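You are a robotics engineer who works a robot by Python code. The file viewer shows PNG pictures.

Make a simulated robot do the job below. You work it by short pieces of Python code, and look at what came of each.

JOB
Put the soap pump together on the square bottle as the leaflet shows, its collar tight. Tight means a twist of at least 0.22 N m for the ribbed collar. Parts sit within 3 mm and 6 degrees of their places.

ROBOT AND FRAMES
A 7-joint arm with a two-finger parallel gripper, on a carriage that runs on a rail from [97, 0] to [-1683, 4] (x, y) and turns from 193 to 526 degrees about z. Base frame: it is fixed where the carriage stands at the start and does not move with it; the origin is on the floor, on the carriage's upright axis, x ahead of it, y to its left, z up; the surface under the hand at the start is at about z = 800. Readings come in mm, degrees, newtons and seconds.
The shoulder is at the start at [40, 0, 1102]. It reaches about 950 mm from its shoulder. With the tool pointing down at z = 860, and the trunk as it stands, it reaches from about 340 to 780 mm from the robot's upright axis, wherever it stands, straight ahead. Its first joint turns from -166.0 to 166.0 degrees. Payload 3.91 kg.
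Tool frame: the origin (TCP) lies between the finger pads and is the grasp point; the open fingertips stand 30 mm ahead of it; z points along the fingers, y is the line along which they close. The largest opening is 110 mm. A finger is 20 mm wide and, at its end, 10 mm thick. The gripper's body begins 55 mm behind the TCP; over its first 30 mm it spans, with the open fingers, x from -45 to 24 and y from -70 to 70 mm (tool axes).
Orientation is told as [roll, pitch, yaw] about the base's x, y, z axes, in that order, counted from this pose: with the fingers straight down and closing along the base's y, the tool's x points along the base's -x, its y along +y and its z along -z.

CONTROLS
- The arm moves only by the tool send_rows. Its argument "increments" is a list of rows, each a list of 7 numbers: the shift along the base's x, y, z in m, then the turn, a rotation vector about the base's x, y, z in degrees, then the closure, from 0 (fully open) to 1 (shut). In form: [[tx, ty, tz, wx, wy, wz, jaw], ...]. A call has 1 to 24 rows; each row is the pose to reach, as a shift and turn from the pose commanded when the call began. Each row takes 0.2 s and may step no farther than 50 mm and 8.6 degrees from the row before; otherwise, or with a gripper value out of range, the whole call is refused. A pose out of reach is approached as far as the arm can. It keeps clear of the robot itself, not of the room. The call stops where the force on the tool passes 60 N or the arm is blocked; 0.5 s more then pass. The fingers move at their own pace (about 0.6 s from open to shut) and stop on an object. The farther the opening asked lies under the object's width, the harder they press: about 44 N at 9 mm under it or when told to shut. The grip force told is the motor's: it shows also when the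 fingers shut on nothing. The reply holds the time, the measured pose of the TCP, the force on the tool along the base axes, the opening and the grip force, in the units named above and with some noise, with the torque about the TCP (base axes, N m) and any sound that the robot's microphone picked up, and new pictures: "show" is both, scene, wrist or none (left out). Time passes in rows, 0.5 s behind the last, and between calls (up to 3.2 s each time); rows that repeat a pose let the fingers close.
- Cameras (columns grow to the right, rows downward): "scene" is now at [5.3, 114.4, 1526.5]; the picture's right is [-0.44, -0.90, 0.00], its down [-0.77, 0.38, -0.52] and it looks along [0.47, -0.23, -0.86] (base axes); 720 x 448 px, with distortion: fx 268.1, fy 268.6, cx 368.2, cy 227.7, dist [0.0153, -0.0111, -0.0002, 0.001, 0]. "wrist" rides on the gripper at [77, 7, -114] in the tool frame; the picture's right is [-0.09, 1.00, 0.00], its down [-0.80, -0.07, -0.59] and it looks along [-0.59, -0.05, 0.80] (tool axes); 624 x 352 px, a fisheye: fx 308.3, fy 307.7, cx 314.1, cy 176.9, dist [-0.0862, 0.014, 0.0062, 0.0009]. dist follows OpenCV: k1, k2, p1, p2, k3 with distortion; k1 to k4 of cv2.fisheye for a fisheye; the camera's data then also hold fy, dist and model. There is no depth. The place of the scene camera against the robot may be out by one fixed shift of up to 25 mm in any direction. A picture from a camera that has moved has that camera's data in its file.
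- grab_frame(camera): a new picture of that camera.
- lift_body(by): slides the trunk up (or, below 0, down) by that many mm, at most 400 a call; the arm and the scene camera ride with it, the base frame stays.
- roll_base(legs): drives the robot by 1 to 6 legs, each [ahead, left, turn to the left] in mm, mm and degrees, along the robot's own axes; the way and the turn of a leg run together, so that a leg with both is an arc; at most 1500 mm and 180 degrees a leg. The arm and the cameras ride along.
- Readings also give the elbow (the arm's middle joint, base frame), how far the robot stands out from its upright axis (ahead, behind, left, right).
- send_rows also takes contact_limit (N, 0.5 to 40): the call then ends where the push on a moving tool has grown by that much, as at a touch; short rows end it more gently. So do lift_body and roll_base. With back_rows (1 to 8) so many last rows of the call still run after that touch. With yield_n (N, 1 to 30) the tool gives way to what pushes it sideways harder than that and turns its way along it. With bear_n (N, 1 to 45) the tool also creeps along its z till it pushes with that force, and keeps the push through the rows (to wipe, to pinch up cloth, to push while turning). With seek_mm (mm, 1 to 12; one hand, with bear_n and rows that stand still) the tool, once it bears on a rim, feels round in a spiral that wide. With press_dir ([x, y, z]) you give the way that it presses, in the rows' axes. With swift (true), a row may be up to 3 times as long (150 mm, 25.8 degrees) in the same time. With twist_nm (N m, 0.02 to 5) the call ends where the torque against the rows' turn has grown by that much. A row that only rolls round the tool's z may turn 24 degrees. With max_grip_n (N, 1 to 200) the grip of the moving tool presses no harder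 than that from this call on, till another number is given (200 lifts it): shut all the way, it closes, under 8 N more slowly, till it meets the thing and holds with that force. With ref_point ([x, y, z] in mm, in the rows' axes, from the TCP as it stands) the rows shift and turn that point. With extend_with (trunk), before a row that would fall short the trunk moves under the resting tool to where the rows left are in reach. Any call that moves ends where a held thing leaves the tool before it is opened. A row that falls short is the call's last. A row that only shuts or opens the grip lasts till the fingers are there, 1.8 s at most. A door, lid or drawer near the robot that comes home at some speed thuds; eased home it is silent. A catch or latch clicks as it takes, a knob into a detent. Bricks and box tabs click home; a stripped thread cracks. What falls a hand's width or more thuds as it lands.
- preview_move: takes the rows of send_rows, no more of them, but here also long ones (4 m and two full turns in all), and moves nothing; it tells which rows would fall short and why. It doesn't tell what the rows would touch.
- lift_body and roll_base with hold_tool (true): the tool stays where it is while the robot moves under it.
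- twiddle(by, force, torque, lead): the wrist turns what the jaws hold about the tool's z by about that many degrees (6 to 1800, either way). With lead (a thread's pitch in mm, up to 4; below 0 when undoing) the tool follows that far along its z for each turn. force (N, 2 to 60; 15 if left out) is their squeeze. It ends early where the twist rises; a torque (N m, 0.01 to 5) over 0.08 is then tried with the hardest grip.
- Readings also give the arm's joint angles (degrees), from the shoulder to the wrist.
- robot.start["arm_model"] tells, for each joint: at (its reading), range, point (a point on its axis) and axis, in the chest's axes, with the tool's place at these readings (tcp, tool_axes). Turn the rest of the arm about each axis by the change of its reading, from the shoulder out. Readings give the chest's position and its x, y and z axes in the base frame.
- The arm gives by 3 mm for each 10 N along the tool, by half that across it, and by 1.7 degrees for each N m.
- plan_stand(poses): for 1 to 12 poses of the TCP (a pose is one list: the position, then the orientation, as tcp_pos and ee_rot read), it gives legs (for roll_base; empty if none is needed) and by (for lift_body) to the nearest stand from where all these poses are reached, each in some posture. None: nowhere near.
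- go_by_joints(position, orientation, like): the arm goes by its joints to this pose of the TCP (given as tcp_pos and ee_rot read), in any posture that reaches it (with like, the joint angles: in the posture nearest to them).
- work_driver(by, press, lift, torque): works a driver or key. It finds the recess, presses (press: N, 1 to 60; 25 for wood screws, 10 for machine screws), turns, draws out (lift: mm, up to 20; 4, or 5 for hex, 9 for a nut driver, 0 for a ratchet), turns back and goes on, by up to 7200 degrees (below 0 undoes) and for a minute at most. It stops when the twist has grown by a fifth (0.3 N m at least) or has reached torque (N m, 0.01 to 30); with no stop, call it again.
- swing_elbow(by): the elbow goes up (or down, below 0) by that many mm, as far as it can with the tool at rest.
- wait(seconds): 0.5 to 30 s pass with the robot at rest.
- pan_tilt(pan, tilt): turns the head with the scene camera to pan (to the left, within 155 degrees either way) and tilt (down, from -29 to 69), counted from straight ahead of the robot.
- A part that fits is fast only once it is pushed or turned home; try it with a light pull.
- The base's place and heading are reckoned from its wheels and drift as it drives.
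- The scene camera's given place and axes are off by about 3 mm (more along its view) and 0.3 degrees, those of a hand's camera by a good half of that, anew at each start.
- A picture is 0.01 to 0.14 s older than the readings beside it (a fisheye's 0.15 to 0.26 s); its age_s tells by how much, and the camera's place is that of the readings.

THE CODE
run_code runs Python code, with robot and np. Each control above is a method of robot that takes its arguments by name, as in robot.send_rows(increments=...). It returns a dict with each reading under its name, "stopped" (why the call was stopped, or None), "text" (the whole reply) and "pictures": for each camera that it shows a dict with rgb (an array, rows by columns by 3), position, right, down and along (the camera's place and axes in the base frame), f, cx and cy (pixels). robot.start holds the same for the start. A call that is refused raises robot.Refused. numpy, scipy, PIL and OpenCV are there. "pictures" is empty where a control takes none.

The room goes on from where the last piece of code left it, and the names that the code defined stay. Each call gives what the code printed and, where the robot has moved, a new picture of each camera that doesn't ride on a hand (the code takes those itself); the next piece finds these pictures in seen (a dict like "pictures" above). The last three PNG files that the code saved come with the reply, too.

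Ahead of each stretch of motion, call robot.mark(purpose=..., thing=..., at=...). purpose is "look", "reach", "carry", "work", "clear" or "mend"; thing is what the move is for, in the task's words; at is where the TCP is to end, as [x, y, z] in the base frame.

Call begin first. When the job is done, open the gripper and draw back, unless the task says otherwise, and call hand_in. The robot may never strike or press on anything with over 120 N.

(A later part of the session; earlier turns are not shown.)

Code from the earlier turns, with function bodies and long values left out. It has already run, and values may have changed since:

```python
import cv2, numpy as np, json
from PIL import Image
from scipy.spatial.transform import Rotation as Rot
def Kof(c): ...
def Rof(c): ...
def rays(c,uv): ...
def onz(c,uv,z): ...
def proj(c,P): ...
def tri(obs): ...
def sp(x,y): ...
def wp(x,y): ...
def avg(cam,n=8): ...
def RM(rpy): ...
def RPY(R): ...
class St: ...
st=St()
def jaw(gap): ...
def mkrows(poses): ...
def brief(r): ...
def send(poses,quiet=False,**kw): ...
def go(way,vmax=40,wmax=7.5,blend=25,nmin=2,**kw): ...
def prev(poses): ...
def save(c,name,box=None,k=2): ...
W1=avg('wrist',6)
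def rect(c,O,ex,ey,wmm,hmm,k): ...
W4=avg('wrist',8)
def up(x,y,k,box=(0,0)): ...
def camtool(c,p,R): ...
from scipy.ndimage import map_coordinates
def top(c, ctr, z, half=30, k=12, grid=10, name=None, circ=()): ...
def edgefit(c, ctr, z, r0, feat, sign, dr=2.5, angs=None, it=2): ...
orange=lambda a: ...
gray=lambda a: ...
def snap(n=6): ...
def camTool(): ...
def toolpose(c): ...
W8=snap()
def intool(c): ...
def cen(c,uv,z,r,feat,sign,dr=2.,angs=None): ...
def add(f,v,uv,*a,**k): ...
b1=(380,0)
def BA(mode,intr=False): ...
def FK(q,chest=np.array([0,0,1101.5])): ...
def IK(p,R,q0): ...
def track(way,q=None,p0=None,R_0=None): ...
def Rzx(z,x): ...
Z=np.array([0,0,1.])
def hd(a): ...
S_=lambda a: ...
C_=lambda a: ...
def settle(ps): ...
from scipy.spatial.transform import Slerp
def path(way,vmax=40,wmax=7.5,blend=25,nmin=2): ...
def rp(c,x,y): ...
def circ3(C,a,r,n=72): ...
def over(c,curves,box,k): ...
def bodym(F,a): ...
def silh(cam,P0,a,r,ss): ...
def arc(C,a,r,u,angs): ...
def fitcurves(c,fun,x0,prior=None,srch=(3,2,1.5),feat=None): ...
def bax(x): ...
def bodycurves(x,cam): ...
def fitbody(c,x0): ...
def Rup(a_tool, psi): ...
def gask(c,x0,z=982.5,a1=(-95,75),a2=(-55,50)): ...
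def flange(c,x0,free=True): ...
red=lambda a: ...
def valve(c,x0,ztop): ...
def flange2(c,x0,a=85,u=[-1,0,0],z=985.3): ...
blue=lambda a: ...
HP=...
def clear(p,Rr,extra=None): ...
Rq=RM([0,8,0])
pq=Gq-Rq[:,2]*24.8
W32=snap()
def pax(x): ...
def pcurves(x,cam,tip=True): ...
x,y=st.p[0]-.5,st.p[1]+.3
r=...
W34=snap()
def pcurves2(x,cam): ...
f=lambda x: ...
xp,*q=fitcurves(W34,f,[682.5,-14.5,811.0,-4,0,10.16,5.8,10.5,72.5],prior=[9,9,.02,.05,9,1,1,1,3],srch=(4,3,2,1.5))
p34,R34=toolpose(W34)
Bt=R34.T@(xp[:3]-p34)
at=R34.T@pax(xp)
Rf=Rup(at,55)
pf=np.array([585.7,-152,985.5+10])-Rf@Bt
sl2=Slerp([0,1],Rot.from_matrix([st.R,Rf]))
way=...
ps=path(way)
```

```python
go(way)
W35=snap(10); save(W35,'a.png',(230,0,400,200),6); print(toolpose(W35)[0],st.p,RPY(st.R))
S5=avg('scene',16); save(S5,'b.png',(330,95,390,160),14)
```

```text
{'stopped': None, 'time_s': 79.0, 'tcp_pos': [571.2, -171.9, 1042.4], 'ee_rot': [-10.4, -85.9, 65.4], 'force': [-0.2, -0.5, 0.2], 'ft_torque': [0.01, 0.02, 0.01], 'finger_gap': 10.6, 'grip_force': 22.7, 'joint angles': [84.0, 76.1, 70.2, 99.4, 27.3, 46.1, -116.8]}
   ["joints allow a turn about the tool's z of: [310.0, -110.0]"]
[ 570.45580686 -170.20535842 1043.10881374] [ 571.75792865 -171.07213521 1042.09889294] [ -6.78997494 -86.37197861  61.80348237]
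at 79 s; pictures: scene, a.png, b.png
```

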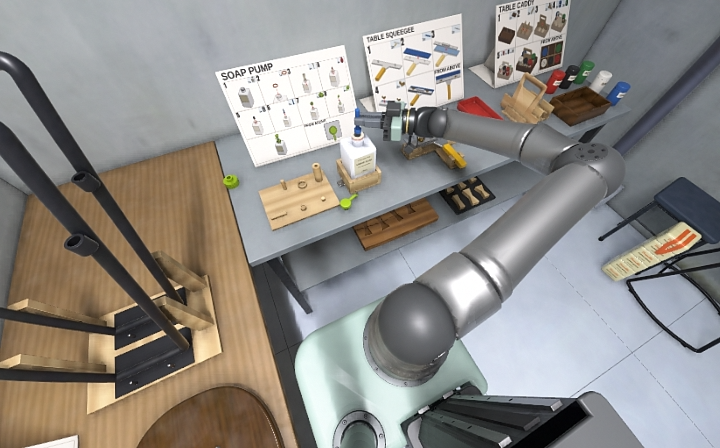

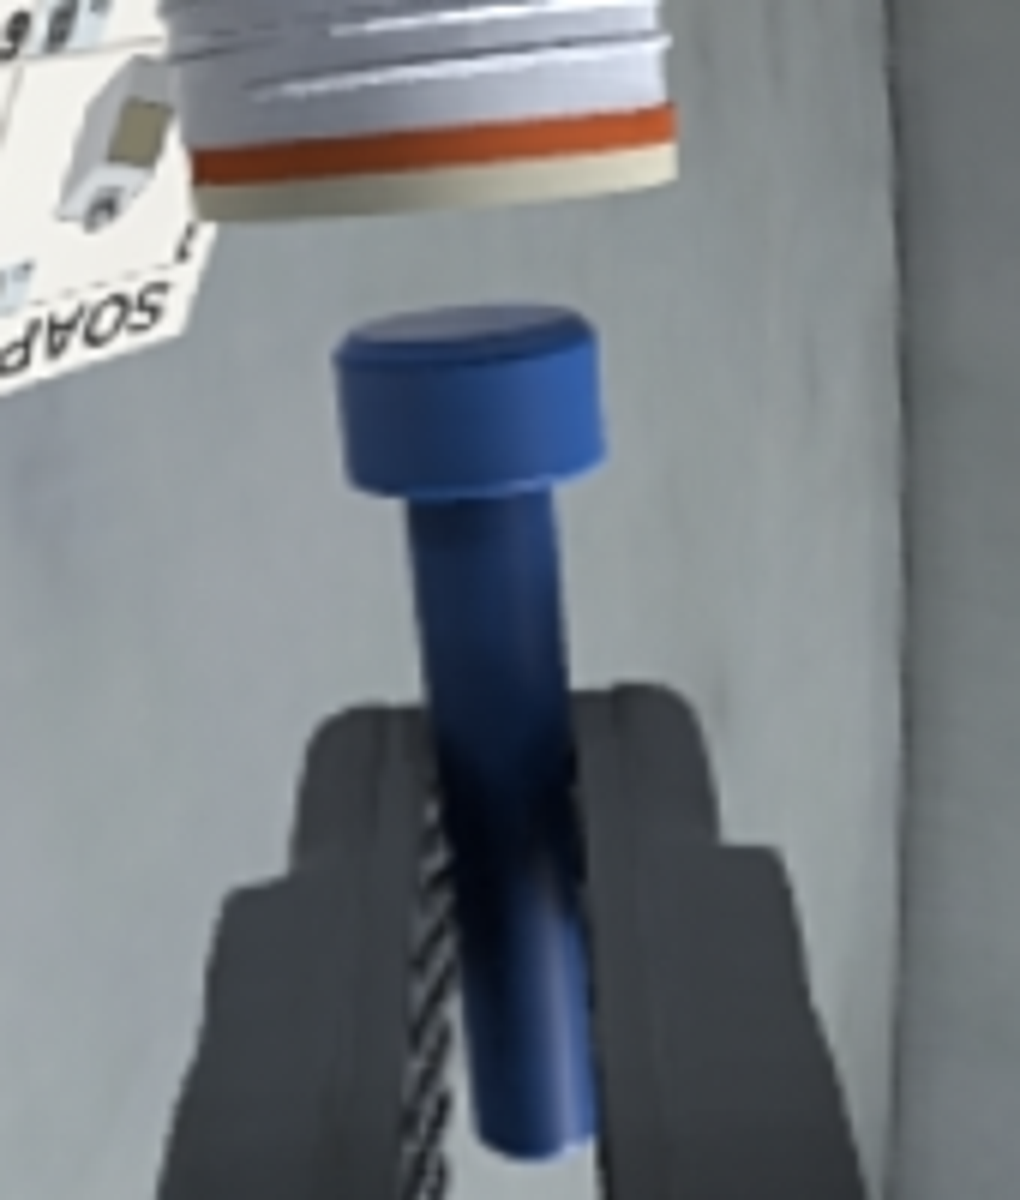

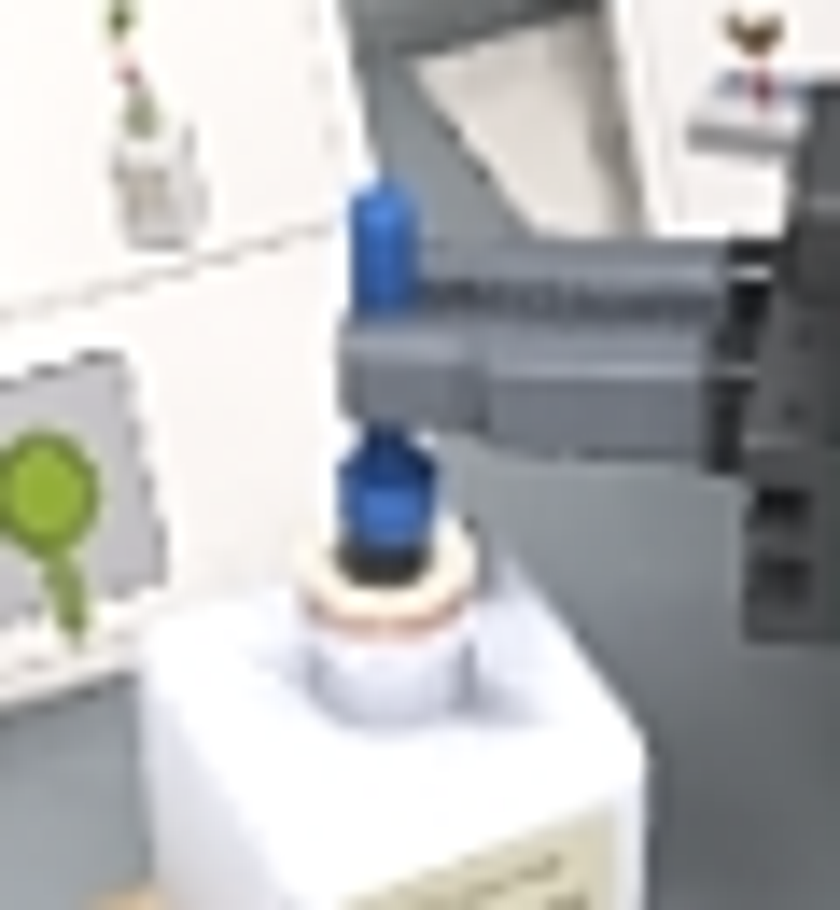

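```python
def sideflange(c):
    cam=c['position']
    def f(x):
        C=np.array(x[:3]);u=cam-C
        return silh(cam,C,Z,18.9,np.linspace(-2.2,-.7,4))+silh(cam,C,Z,18.85,np.linspace(-4.6,-3.4,4))+[arc(C,Z,18.9,u,range(-60,61,10))]
    x,*q=fitcurves(c,f,[585.7,-152,985.5],srch=(4,3,2,1.5));return x,q,f(x)
def pist(c,x0,prior):
    ct=intool(c)
    def f(x):
        B=x[:3];a=np.array([-C_(x[3])*C_(x[4]),S_(x[4]),-S_(x[3])*C_(x[4])]);cam=ct['position'];u=cam-B
        return silh(cam,B,a,x[5],np.linspace(2.5,10,7))+silh(cam,B,a,x[6],np.r_[np.linspace(16,32,8)])+[arc(B,a,x[5]-.8,u,range(130,231,12)),arc(B+a*x[7],a,x[6],u,range(-40,41,15))]
    x,*q=fitcurves(ct,f,x0,prior=prior,srch=(3,2,1.5),feat=lambda a:a[...,0]);return x,q,f(x)
xf,q,cv=sideflange(W35);print(xf.round(2),q)
xq,q,cv2_=pist(W35,[*Bt,3.6,-.4,10.2,5.9,75],[9,9,.02,.05,3,1,1,3]);print(xq.round(2),q)
p35,R35=toolpose(W35);B=p35+R35@xq[:3];dd=xf-B;print('B',B,'d',dd,'along',dd@hd(55),'lat',dd@hd(145),'axis',R35@at)
Image.fromarray(over(W35,cv+[p35+P@R35.T for P in cv2_],(250,0,350,110),10)).save('a.png')
# scene: lateral centroids
im=S5['rgb'].astype(float)
for v in range(108,141): 
    row=im[v,351:365]; print(v,' '.join('%4d'%x for x in row[:,0]))
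S5c=dict(S5);S5c['position']=S5['position']-[20,13,0]
print(proj(S5c,[[585.7,-152,985.5],[585.7,-152,1001],[585.7,-152,1060],[585.7,-152,1001]+hd(55)]))
```

```text
[ 587.19 -149.72  985.15] [0.11, 29, 29]
[45.11 -0.08 26.5   3.6  -0.29 10.23  5.93 75.1 ] [0.17, 45, 45]
B [ 584.33577415 -151.53942232  996.24261271] d [  2.85486622   1.81617595 -11.09492679] along 3.1252082361334996 lat -1.2968537704792225 axis [3.70022994e-04 9.20314839e-03 9.99957582e-01]
108  251  250  251  235  197  150   91  108  134  143  144  143  144  136
109  251  252  253  232  100   79   80   91  115  141  143  143  143  140
110  254  249  238  213   80   81   86   77   96  141  143  144  143  142
111  226  215  224  232   71   61   66   59   88  144  144  144  144  143
112  249  245  248  251   74   52   56   52   77  119  123  136  138  137
113  253  252  251  251   74   55   60   53   79  129  133  137  133  134
114  251  250  251  252   74   51   55   54   72  114  126  128  124  131
115  252  251  251  254   74   51   57   54   55   69   84   75   71   97
116  252  252  255  252   78   48   56   53   60   73   74   78   73   79
117  252  254  254  194   91   78   82   84   90   96   98  106  101  103
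118  253  254  253  158  120  122  122  124  128  130  130  129  126  127
119  253  255  244  166  155  156  154  154  156  158  155  148  135  134
120  253  255  240  147  131  139  141  142  145  149  151  145  131  130
121  253  255  255  144  109  119  119  119  118  118  119  111  108  117
122  252  254  255  142  107  116  114  114  114  115  116  106  101  103
123  252  253  255  140  102  115  115  114  115  114  116  106  103   98
124  252  252  255  173  104  108  113  112  111  111  111  106  101   90
125  251  251  255  243  168   71   74   78  112  135  111  110   93   81
126  251  250  254  255  169   39   40   40  116  195  158  151  146  119
127  250  251  255  204   89   32   41   34   36   93  150  157  157  153
128  250  251  246  100   49   33   40   38   30   25  119  155  152  153
129  249  250  250  107   57   34   34   37   39   41  128  156  149  151
130  248  250  253  116   60   69   66   64   61   58  139  154  149  151
131  247  248  248  114   60   71   72   71   70   70  169  170  145  151
132  246  246  250  145   70   66   65   66   70  101  211  224  117  141
133  250  249  245  132   67   69   76   80   80  121  229  251  190  138
134  255  250  204  101   67   55   54   53   53  112  227  251  238  140
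135  250  250  228  121   67   54   56   53   55  138  237  251  239  140
136  234  248  255  208  110   85   84   83  124  227  255  251  215  139
137  217  214  248  255  255  247  228  236  255  255  255  206  180  162
138  217  174  212  250  255  255  255  255  255  245  203  173  223  216
139  228  201  200  203  206  208  224  210  196  190  199  222  251  233
140  236  230  238  229  223  225  234  227  222  231  252  241  222  237
[[356.225138   134.61386526]
 [356.02429818 130.27683967]
 [355.19402014 112.32060027]
 [355.68798008 130.24116853]]
at 79 s; pictures: a.png
```

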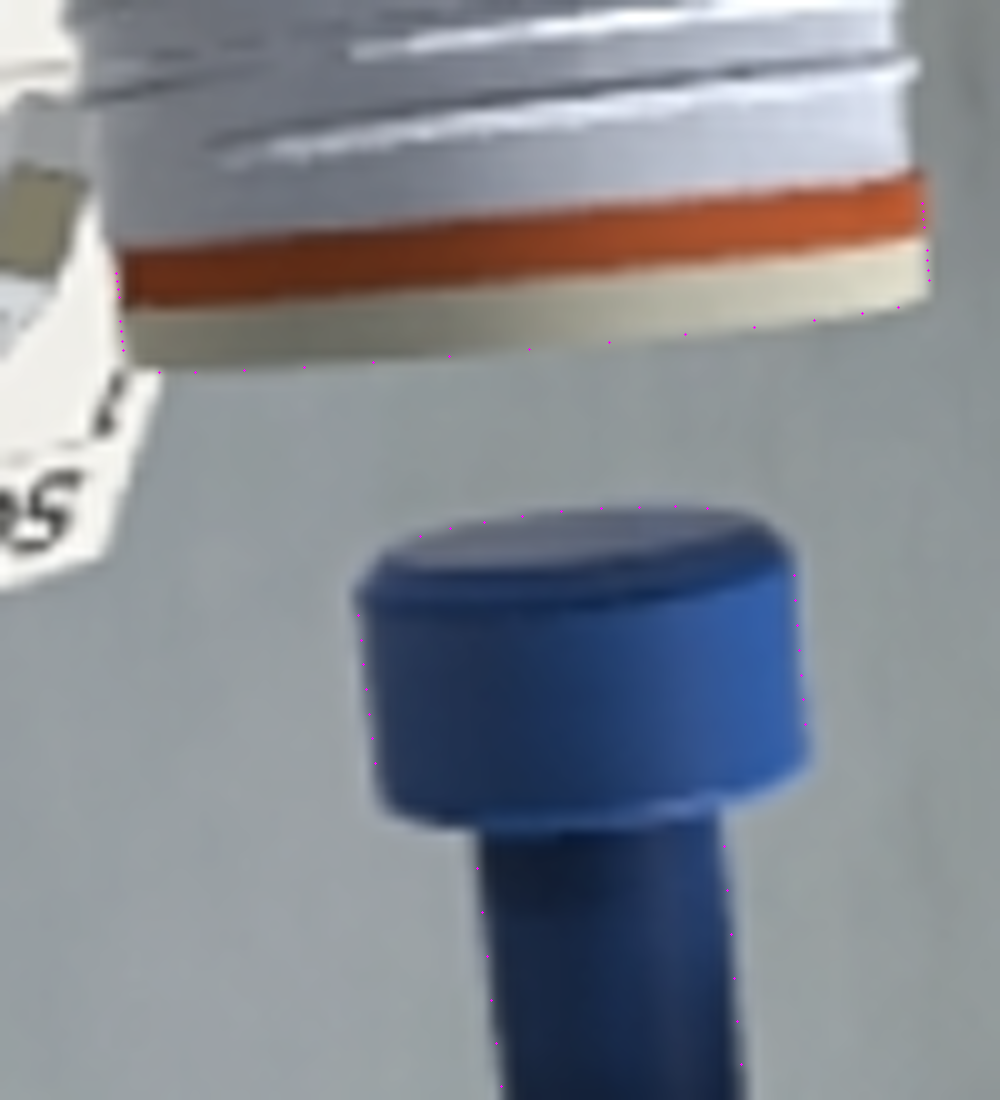

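```python
p0=st.p+2.0*hd(55)-1.3*hd(145);Rf=st.R
r=send([(p0-[0,0,z],Rf,st.j) for z in (2,5,8,10,11.5,13,15,18)],contact_limit=3)
W36=snap(10); save(W36,'a.png',(230,0,400,200),6); print(toolpose(W36)[0],st.p)
S6=avg('scene',16); save(S6,'b.png',(330,95,390,160),14)
```

```text
{'stopped': None, 'time_s': 81.0, 'tcp_pos': [572.3, -171.0, 1024.7], 'ee_rot': [-8.9, -86.1, 64.0], 'force': [-0.6, 0.9, -0.3], 'ft_torque': [-0.01, -0.02, 0.04], 'finger_gap': 10.6, 'grip_force': 22.2, 'joint angles': [83.3, 77.8, 69.2, 98.9, 26.6, 45.8, -117.9]}
   ["joints allow a turn about the tool's z of: [320.0, -110.0]"]
[ 571.77940748 -169.49702553 1026.21081521] [ 573.96997918 -170.17948049 1024.09889294]
at 81 s; pictures: scene, a.png, b.png
```

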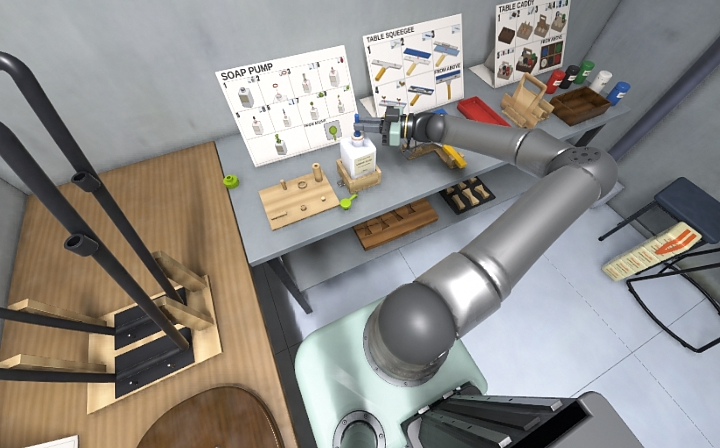

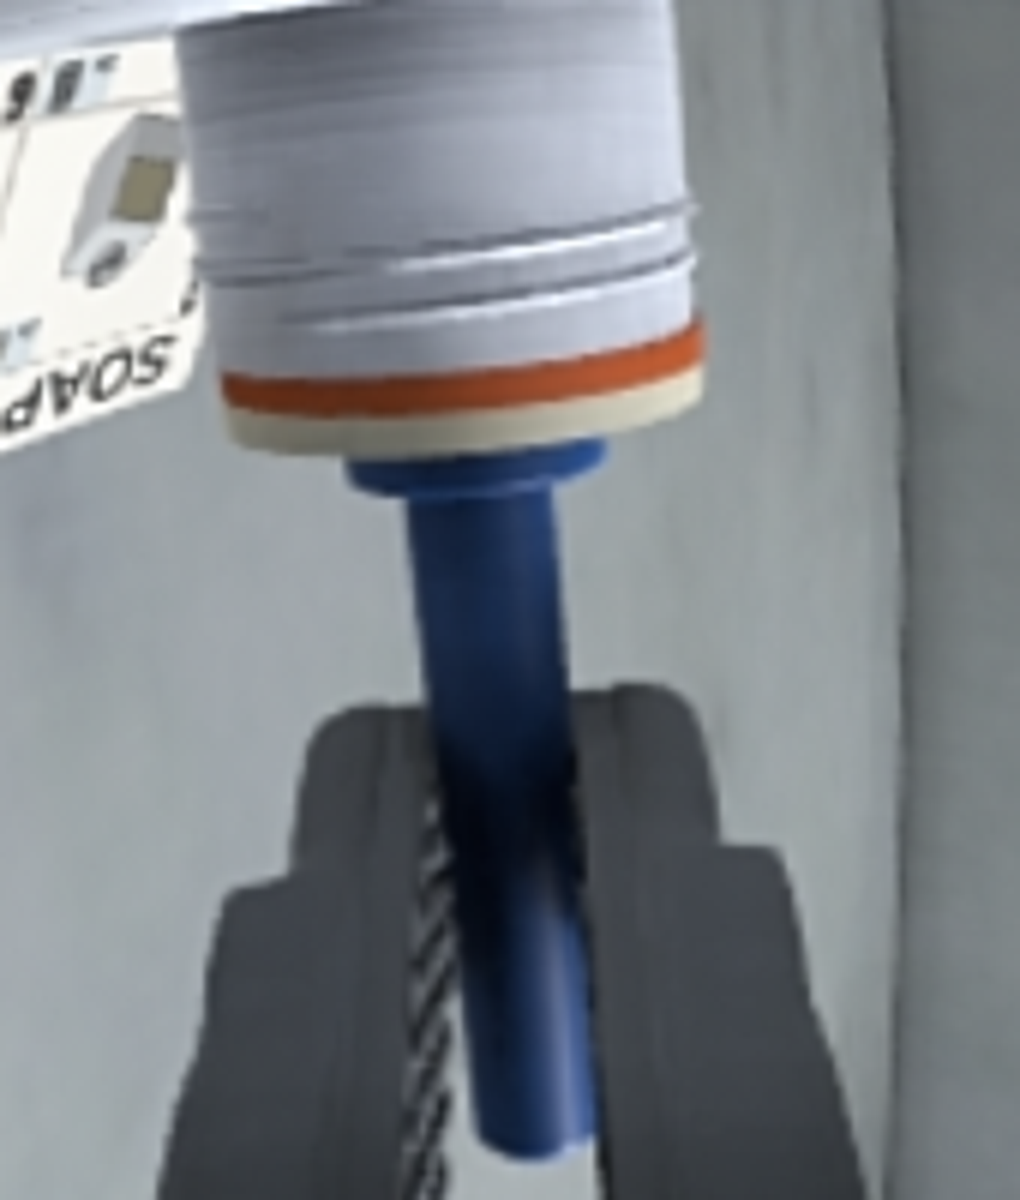

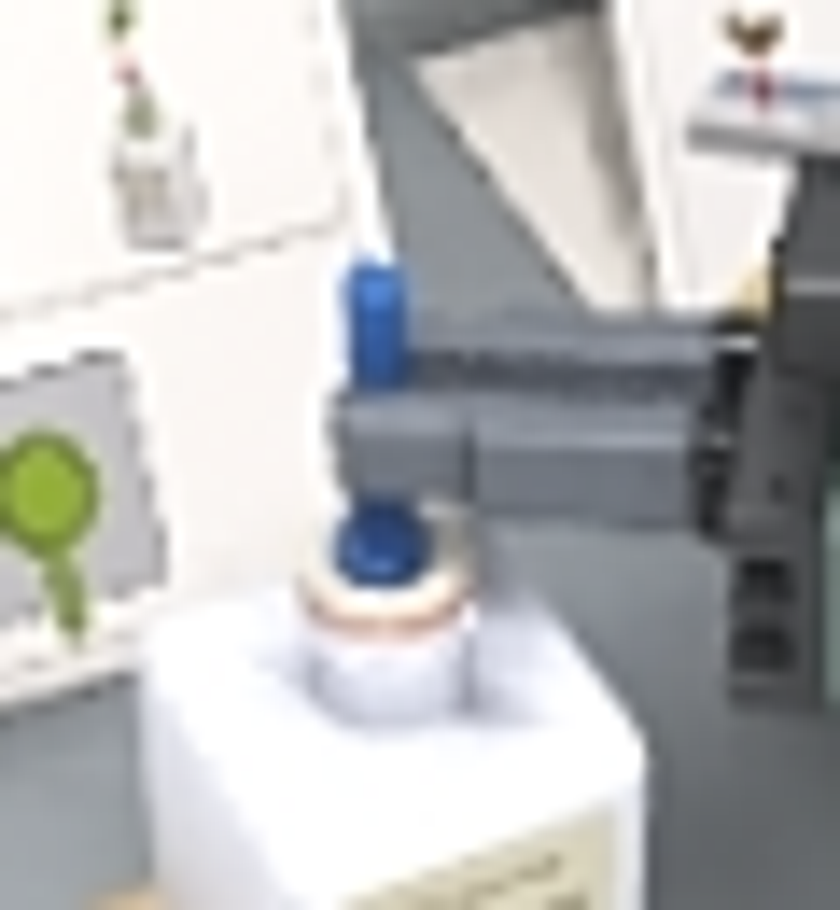

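```python
p0=st.p.copy()
r=send([(p0-[0,0,z],Rf,st.j) for z in (3,7,10,12,14,15.5,17,18.5,20,21.5,23)],contact_limit=2)
W37=snap(10); save(W37,'a.png',(230,0,400,200),6); p,Rt=toolpose(W37); print(p,p+Rt@xq[:3])
print(pist(W37,xq,[9,9,.02,.05,3,1,1,3])[:2])
```

```text
{'stopped': "stopped in row 7: the force on the tool changed by as much as was asked; the commanded pose now lies on the row's line, as far along as the tool got", 'time_s': 82.8, 'tcp_pos': [574.5, -170.1, 1011.6], 'ee_rot': [-9.1, -86.1, 63.9], 'force': [-0.4, -0.3, 0.9], 'ft_torque': [0.02, 0.02, 0.02], 'finger_gap': 10.6, 'grip_force': 22.8, 'joint angles': [82.9, 79.0, 68.5, 98.3, 26.0, 45.8, -118.6]}
   ["joints allow a turn about the tool's z of: [320.0, -100.0]", "stopped in row 7: the force on the tool changed by as much as was asked; the commanded pose now lies on the row's line, as far along as the tool got"]
[ 572.84570922 -169.57936337 1013.27280218] [ 586.70465314 -150.81189235  966.44094158]
(array([44.5700768 , -0.34435317, 26.50117921,  3.59984412,  0.4077866 ,
       10.3758646 ,  6.0495492 , 74.61007466]), [0.22, 39, 45])
at 83 s; pictures: scene, a.png
```

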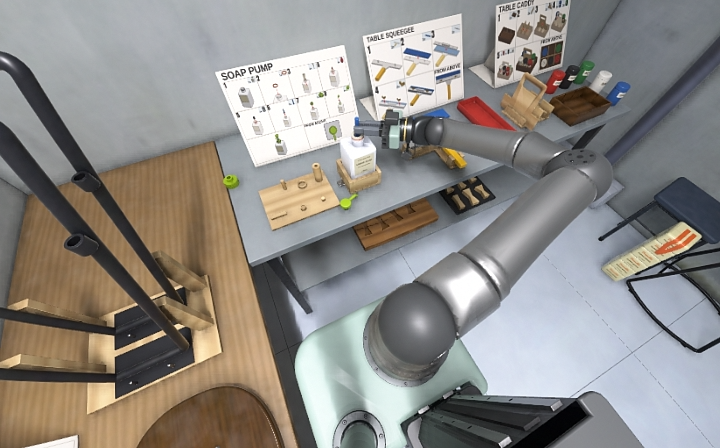

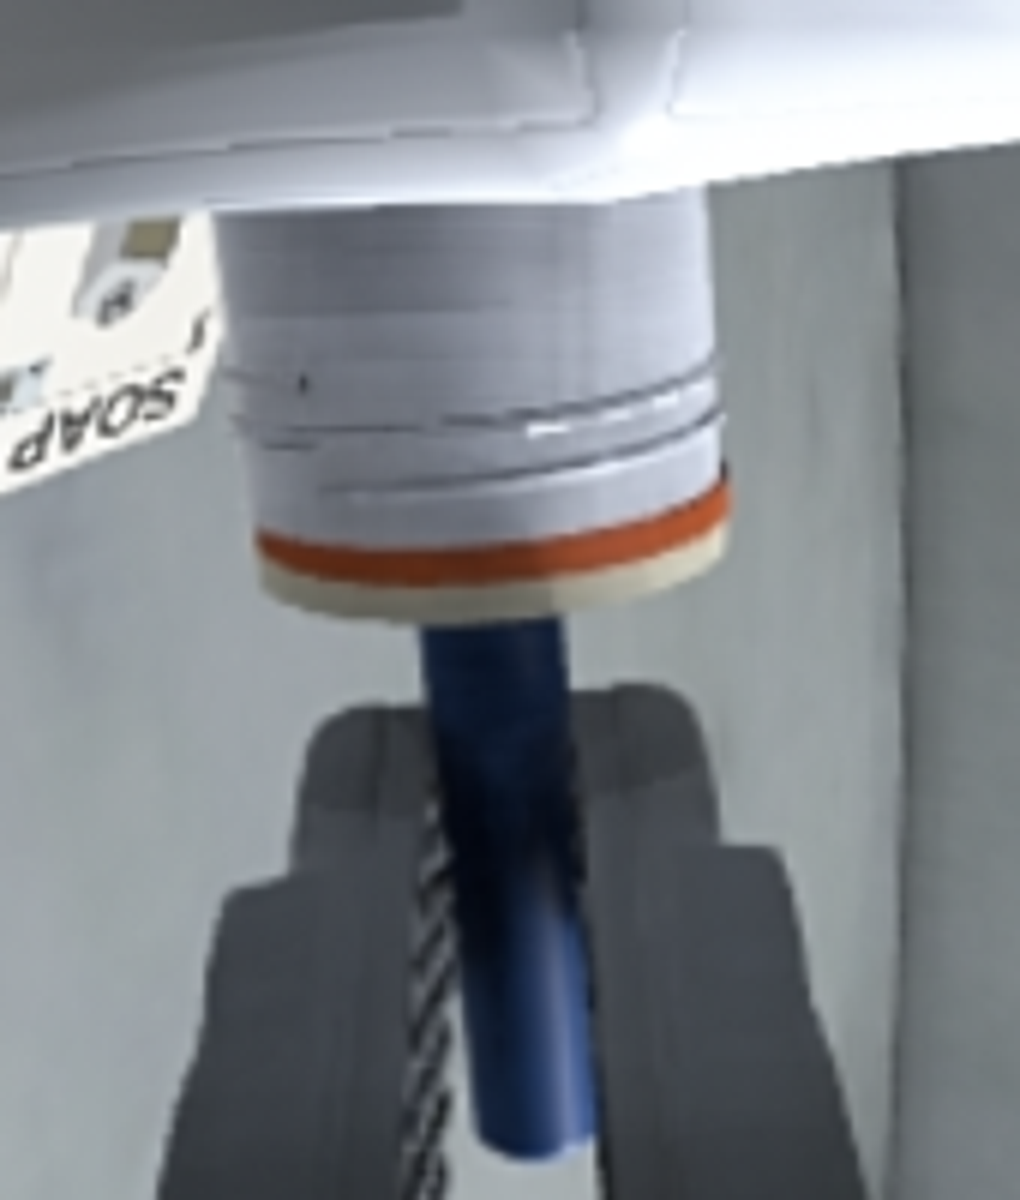

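```python
print(robot.plan_stand(poses=[[745,253,836,0,0,0],[745,253,900,0,0,0],[585,-152,1100,0,0,0],[585,-152,1000,0,0,0],[483,-59,835,0,0,-60]]))
R=RM([0,0,0])
sl3=Slerp([0,1],Rot.from_matrix([st.R,R]))
sv=st.j;st.j=jaw(32)
way=[(st.p-hd(55)*28+[0,0,6],sl3(.01).as_matrix(),None),((545,-150,1105),sl3(.45).as_matrix(),jaw(45)),((600,60,1050),sl3(.85).as_matrix(),jaw(62)),((655,215,945),R,jaw(62))]
ps=path(way);st.j=sv
FT=np.array([[x,y,z] for x in(-10,10) for y in(-35,-16,16,35) for z in(30,0,-30)],float)
for p,Rr,j in ps:
    P=p+np.vstack([HP,FT])@Rr.T; ds=np.linalg.norm(np.c_[P[:,0]-586,P[:,1]+152,np.maximum(0,P[:,2]-1041)],axis=1).min()-6
    print(p.round(),clear(p,Rr,FT),round(ds))
prev(ps)
```

```text
{'stopped': None, 'text': 'legs: [[101.8, -0.3, 0.0]]\nby: 0.0', 'legs': [[101.8, -0.3, 0.0]], 'by': 0.0, 'pictures': {}}
[ 566. -182. 1015.] [42, 16, 173, 250, 117] 10
[ 558. -189. 1025.] [50, 24, 187, 262, 132] 16
[ 555. -182. 1039.] [60, 35, 193, 271, 157] 11
[ 553. -175. 1054.] [71, 45, 200, 280, 183] 10
[ 551. -168. 1068.] [82, 55, 208, 290, 210] 9
[ 548. -161. 1083.] [93, 66, 217, 300, 238] 16
[ 546. -154. 1097.] [104, 77, 226, 308, 264] 24
[ 550. -133. 1100.] [106, 79, 220, 308, 266] 21
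[ 559.  -97. 1091.] [96, 70, 198, 296, 256] 30
[ 568.  -61. 1082.] [88, 75, 178, 285, 245] 59
[ 578.  -25. 1072.] [94, 94, 161, 274, 236] 72
[ 587.   11. 1063.] [112, 121, 150, 264, 227] 94
[ 597.   47. 1053.] [136, 146, 142, 254, 218] 125
[ 607.   80. 1037.] [161, 165, 136, 240, 203] 154
[ 618.  110. 1016.] [176, 184, 134, 221, 183] 182
[629. 141. 995.] [194, 208, 141, 203, 163] 214
[640. 172. 974.] [217, 236, 157, 185, 143] 246
[649. 198. 957.] [240, 261, 176, 170, 126] 275
[654. 211. 947.] [253, 276, 187, 162, 117] 290
[655. 215. 945.] [256, 280, 190, 160, 115] 294
every row is in reach
at 83 s; pictures: scene
```

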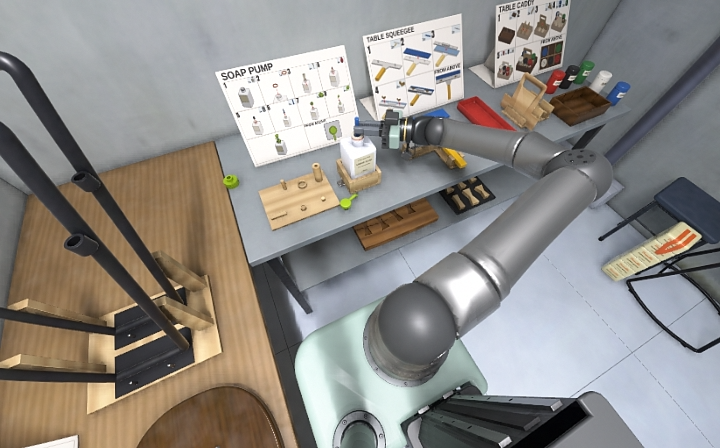

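```python
robot.mark(purpose='clear',thing='piston',at=(st.p-hd(55)*40+[0,0,8]).round().tolist())
send([(st.p,st.R,jaw(32))])
W38=snap(4); save(W38,'a.png',(230,0,400,200),5)
way=[(st.p-hd(55)*40+[0,0,8],sl3(.01).as_matrix(),None),((535,-155,1110),sl3(.45).as_matrix(),jaw(45)),((600,60,1050),sl3(.85).as_matrix(),jaw(62)),((660,225,945),R,jaw(62))]
ps=path(way)
robot.mark(purpose='reach',thing='collar',at=[745,253,838])
send(ps)
W39=snap(6); save(W39,'b.png',(130,0,530,230),3)
S7=avg('scene',8)
```

```text
{'stopped': None, 'time_s': 83.3, 'tcp_pos': [574.5, -170.1, 1011.5], 'ee_rot': [-9.0, -85.9, 63.8], 'force': [0.3, 0.0, 0.0], 'ft_torque': [0.01, 0.0, 0.03], 'finger_gap': 31.7, 'grip_force': 0.1, 'joint angles': [82.9, 79.0, 68.5, 98.3, 26.0, 45.8, -118.6]}
   ['mean force: [0.1, -0.22, -0.09]', "joints allow a turn about the tool's z of: [320.0, -100.0]"]
{'stopped': None, 'time_s': 88.0, 'tcp_pos': [659.9, 223.7, 946.6], 'ee_rot': [0.0, -0.4, -0.1], 'force': [-0.1, -0.6, -0.1], 'ft_torque': [0.02, 0.01, 0.0], 'finger_gap': 61.6, 'grip_force': 0.0, 'joint angles': [-13.2, 53.6, 12.5, 67.1, -11.7, 60.2, 26.7]}
   ["joints allow a turn about the tool's z of: [170.0, -220.0]"]
at 88 s; pictures: scene, a.png, b.png
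```

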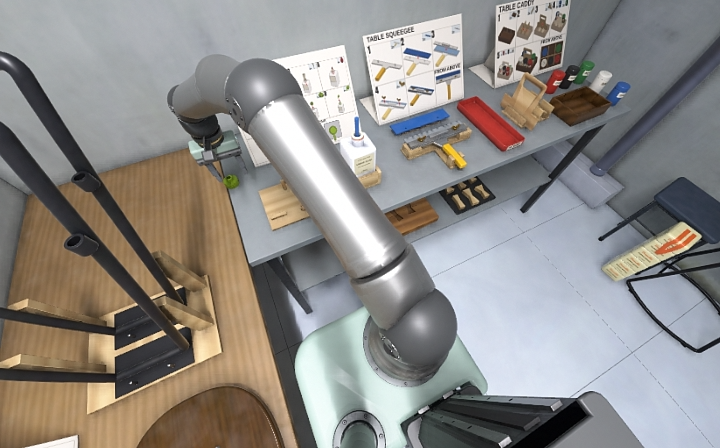

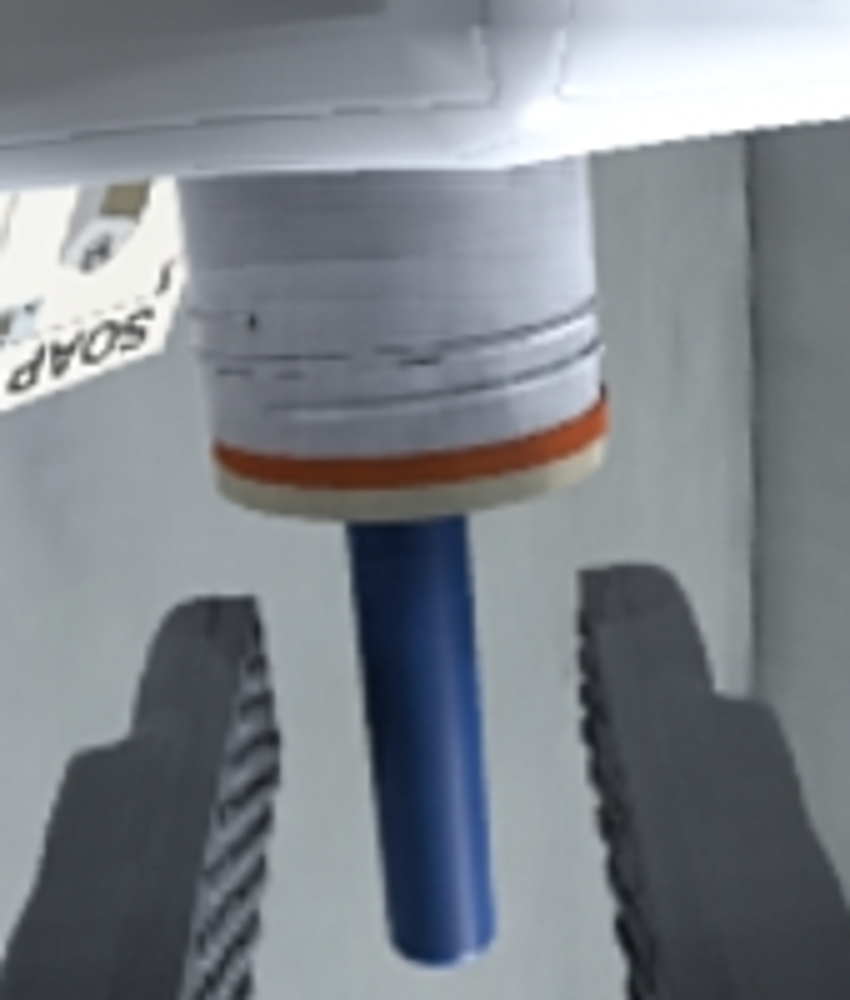

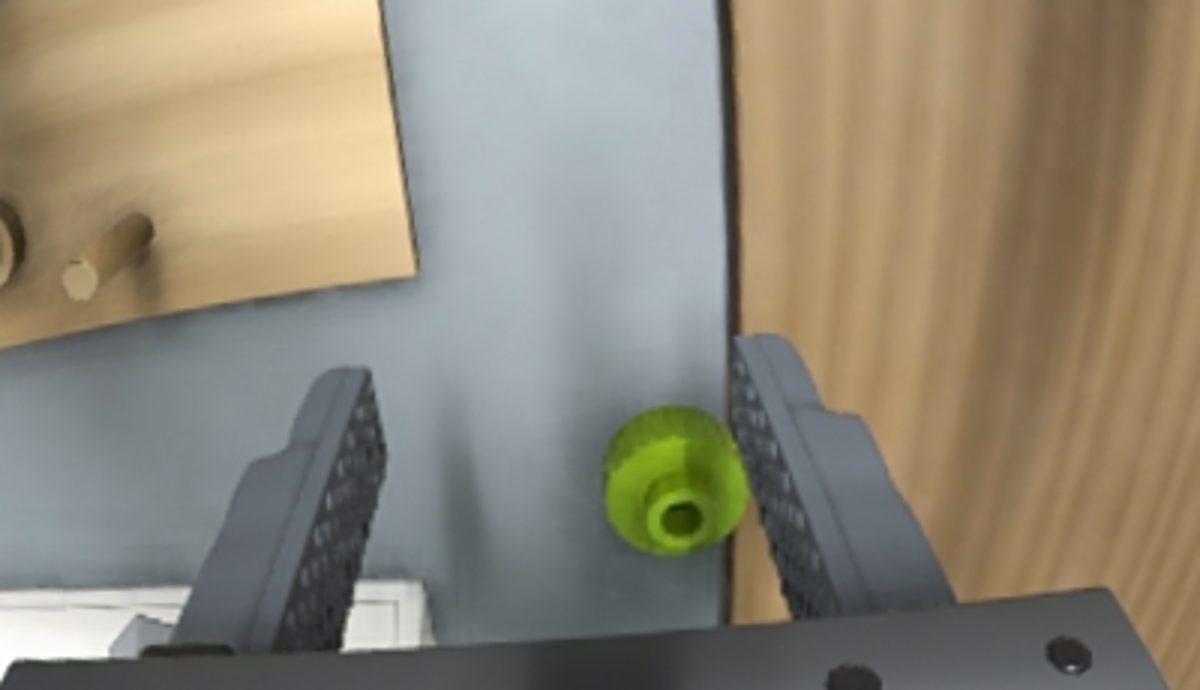

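```python
def edge_y(c,z,x=700):
    ys=np.arange(240,330,.25);P=np.c_[np.full(len(ys),x),ys,np.full(len(ys),z)];uv=proj(c,P)
    v=map_coordinates(orange(c['rgb'].astype(float)),[uv[:,1],uv[:,0]],order=1);g=np.gradient(np.convolve(v,np.ones(7)/7,'same'))[8:-8];return ys[8+np.argmax(g)]
for z in(790,800,810,820): print(z,[edge_y(c,z,640) for c in(W39,W4,W8,W1)])
print(tri([(W39,up(682,519,3,(130,0))),(W4,up(1102,390,2.5)),(W8,up(1194,454,2.5)),(W1,up(1238,986,8,b1))]))
print(tri([(W39,up(676,491,3,(130,0))),(W4,up(1094,374,2.5)),(W8,up(1184,440,2.5))]))
r=robot.roll_base(legs=[[70,0,0]]); brief(r); print(r['robot x, y, heading']); st.last=r; st.p=np.array(r['tcp_pos']);
W40=snap(6); save(W40,'b.png',(130,0,530,230),3); print(toolpose(W40)[0],RPY(toolpose(W40)[1]))
```

```text
790 [np.float64(279.5), np.float64(280.5), np.float64(282.0), np.float64(285.0)]
800 [np.float64(277.75), np.float64(276.5), np.float64(275.5), np.float64(276.25)]
810 [np.float64(276.0), np.float64(270.75), np.float64(269.0), np.float64(267.25)]
820 [np.float64(274.25), np.float64(266.25), np.float64(261.75), np.float64(255.75)]
(array([744.3, 253.5, 834.7]), [1.4, 1.2, 1.3, 1.1])
(array([745.7, 254. , 820. ]), [0.3, 1.4, 1.7])
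{'stopped': None, 'time_s': 89.2, 'tcp_pos': [727.8, 223.5, 945.8], 'ee_rot': [0.1, -0.4, -0.1], 'force': [1.1, 0.7, -0.3], 'ft_torque': [0.0, 0.03, 0.01], 'finger_gap': 61.6, 'grip_force': 0.0, 'joint angles': [-13.1, 53.7, 12.5, 67.0, -11.6, 60.2, 26.7]}
[69.0, 0.3, -0.1]
[727.39993866 223.57836003 945.84272893] [ 0.00308224 -0.28290761 -0.2952303 ]
at 89 s; pictures: scene, b.png
```

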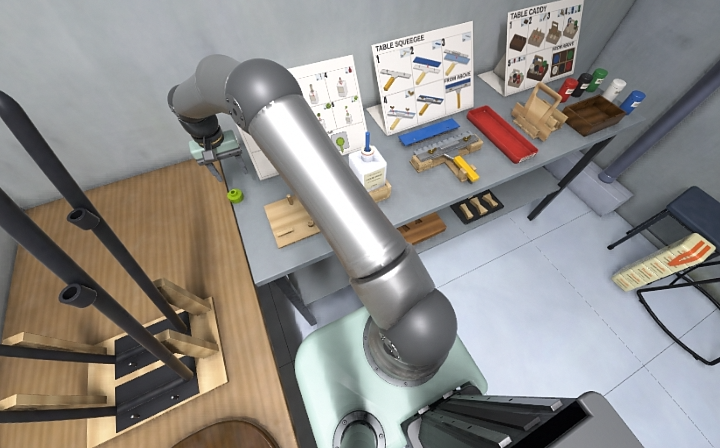

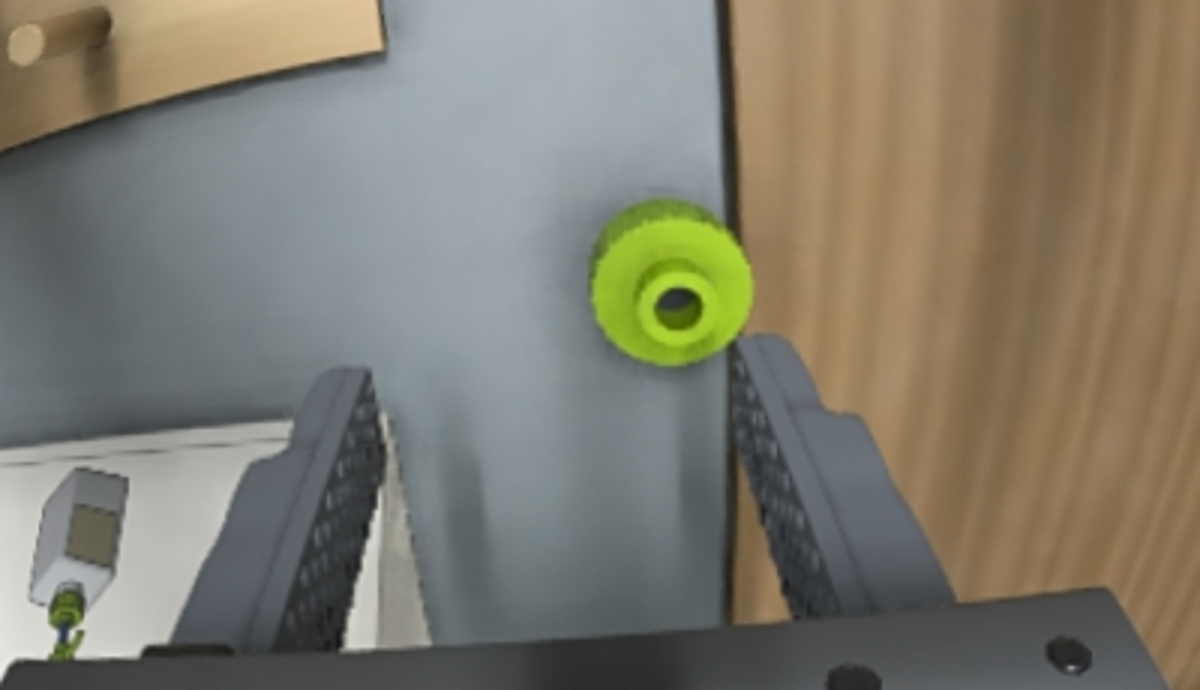

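```python
go([((743,252,905),R,None),((745,254,872),R,jaw(62))],vmax=28)
W41=snap(8); save(W41,'a.png',(230,40,400,200),7)
green=lambda a:a[...,1]-a[...,2]
def collar(c,x0,prior,up_=Z,u=[-1,0,0]):
    u=np.array(u,float);cam=c['position']
    def f(x):
        C=np.array([x[0],x[1],x[2]])   # bottom centre
        return [circ3(C+up_*x[3],up_,x[4],24),arc(C+up_*x[3],up_,x[5],u,range(-60,61,15)),arc(C+up_*x[6],up_,x[7],u,range(-60,61,8)),arc(C,up_,x[7],u,range(-50,51,8)),arc(C+up_*x[6],up_,x[7],u,range(95,266,8))]
    x,*q=fitcurves(c,f,x0,prior=prior,srch=(4,3,2,1.5),feat=lambda a:a[...,1]-.5*a[...,2]);return x,q,f(x)
xc,q,cv=collar(W41,[745,254,800,34.7,6.4,11,21,23],[9,9,.01,3,3,3,3,3]);print(xc.round(2),q,toolpose(W41)[0])
Image.fromarray(over(W41,cv,(260,60,370,180),10)).save('b.png')
```

```text
{'stopped': None, 'time_s': 90.6, 'tcp_pos': [743.7, 254.1, 871.4], 'ee_rot': [0.0, -0.4, -0.1], 'force': [0.3, 0.5, -0.1], 'ft_torque': [0.03, 0.0, 0.03], 'finger_gap': 61.6, 'grip_force': 0.0, 'joint angles': [-16.5, 64.2, 11.4, 58.1, -12.1, 58.4, 28.1]}
   ["joints allow a turn about the tool's z of: [170.0, -220.0]"]
[747.93 254.68 800.    33.71   6.51  10.96  16.54  25.56] [0.3, 73, 84] [744.53571391 253.50645792 872.33126521]
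at 91 s; pictures: scene, a.png, b.png
```

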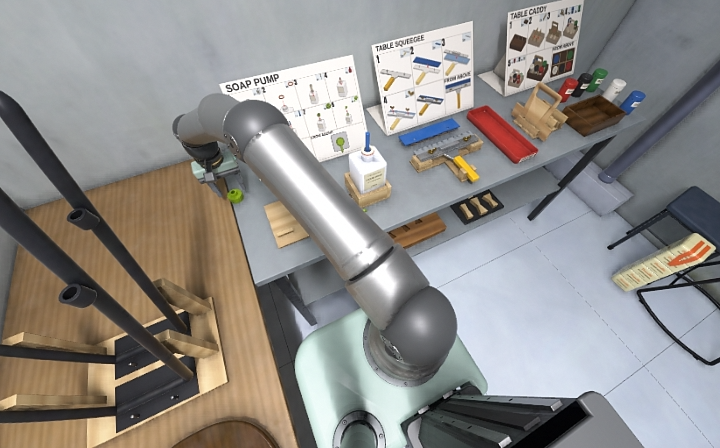

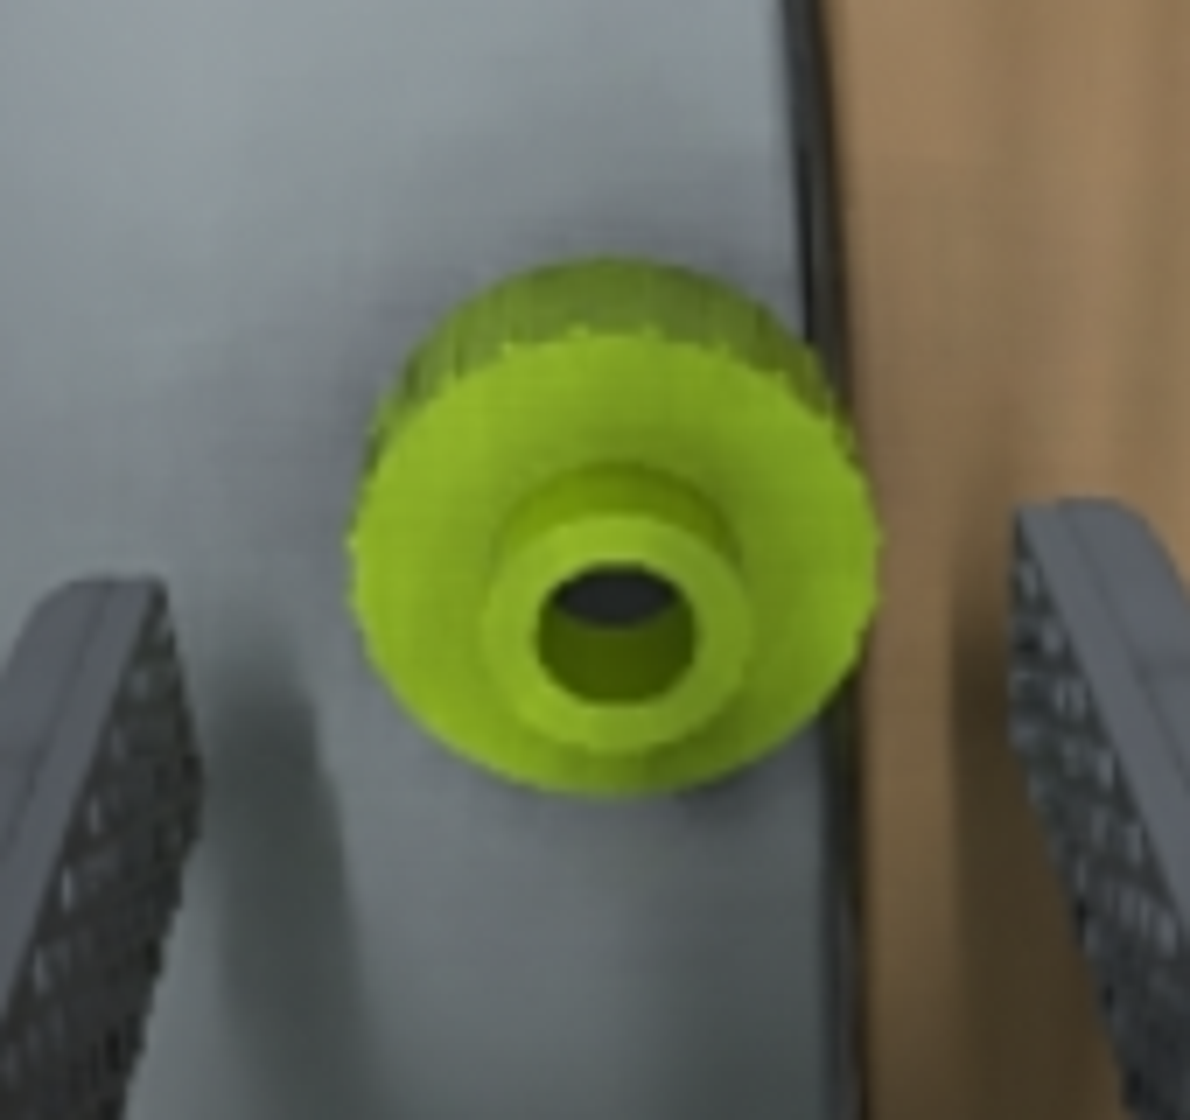

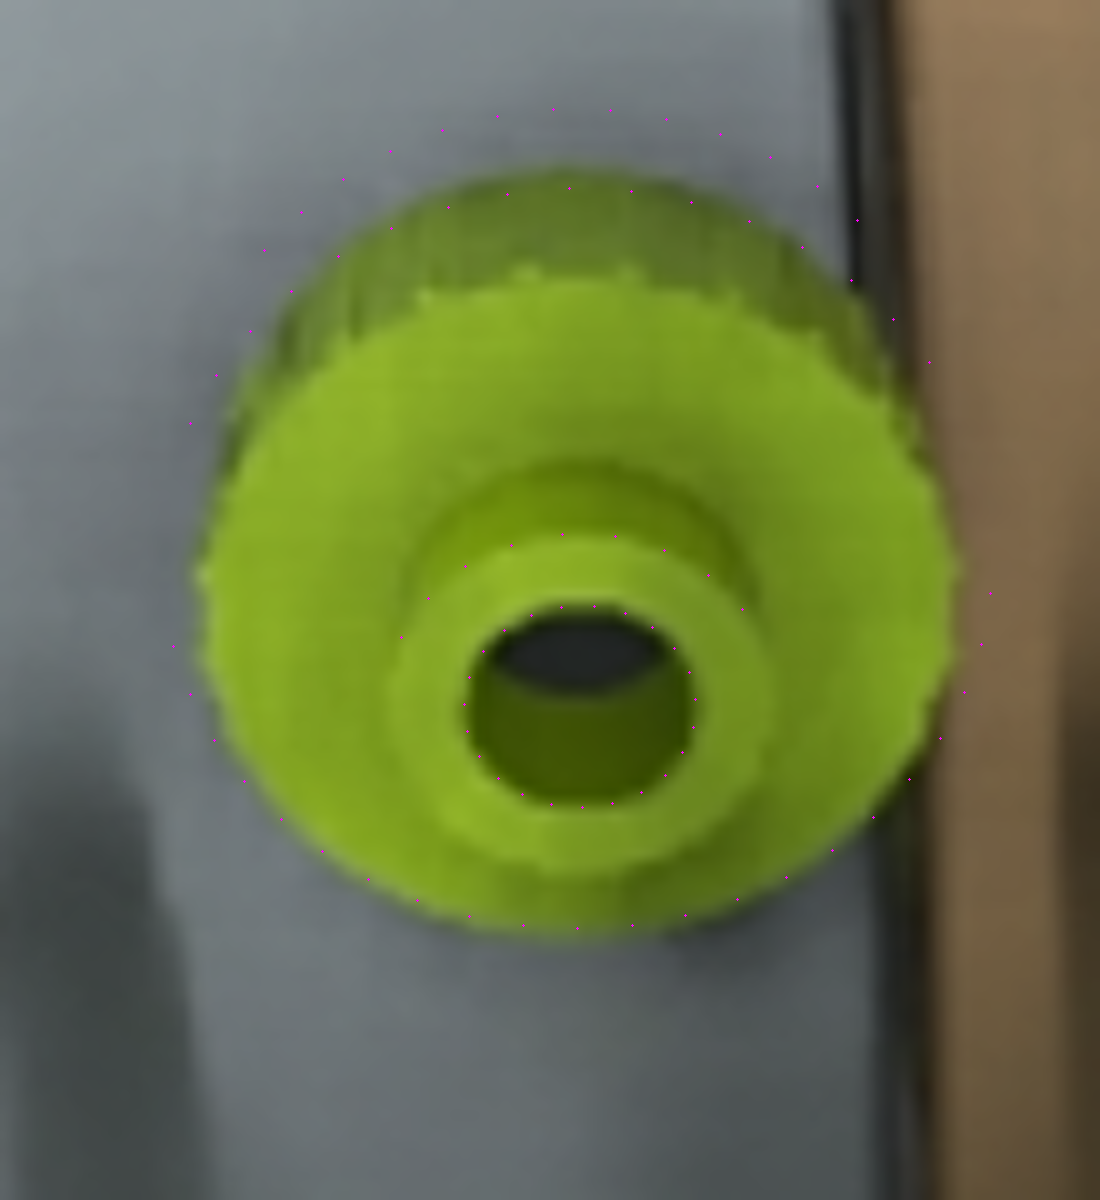

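```python
xc,q,cv=collar(W41,[747.5,254.6,800,34.5,6.5,11,22.5,23],[9,9,.01,3,3,3,3,3]);print(xc.round(2),q,toolpose(W41)[0])
Image.fromarray(over(W41,cv,(260,60,370,180),8)).save('b.png')
```

```text
[749.95 254.5  800.    29.93   6.67  11.24  18.69  22.85] [0.2, 82, 84] [744.53571391 253.50645792 872.33126521]
at 91 s; pictures: b.png
```

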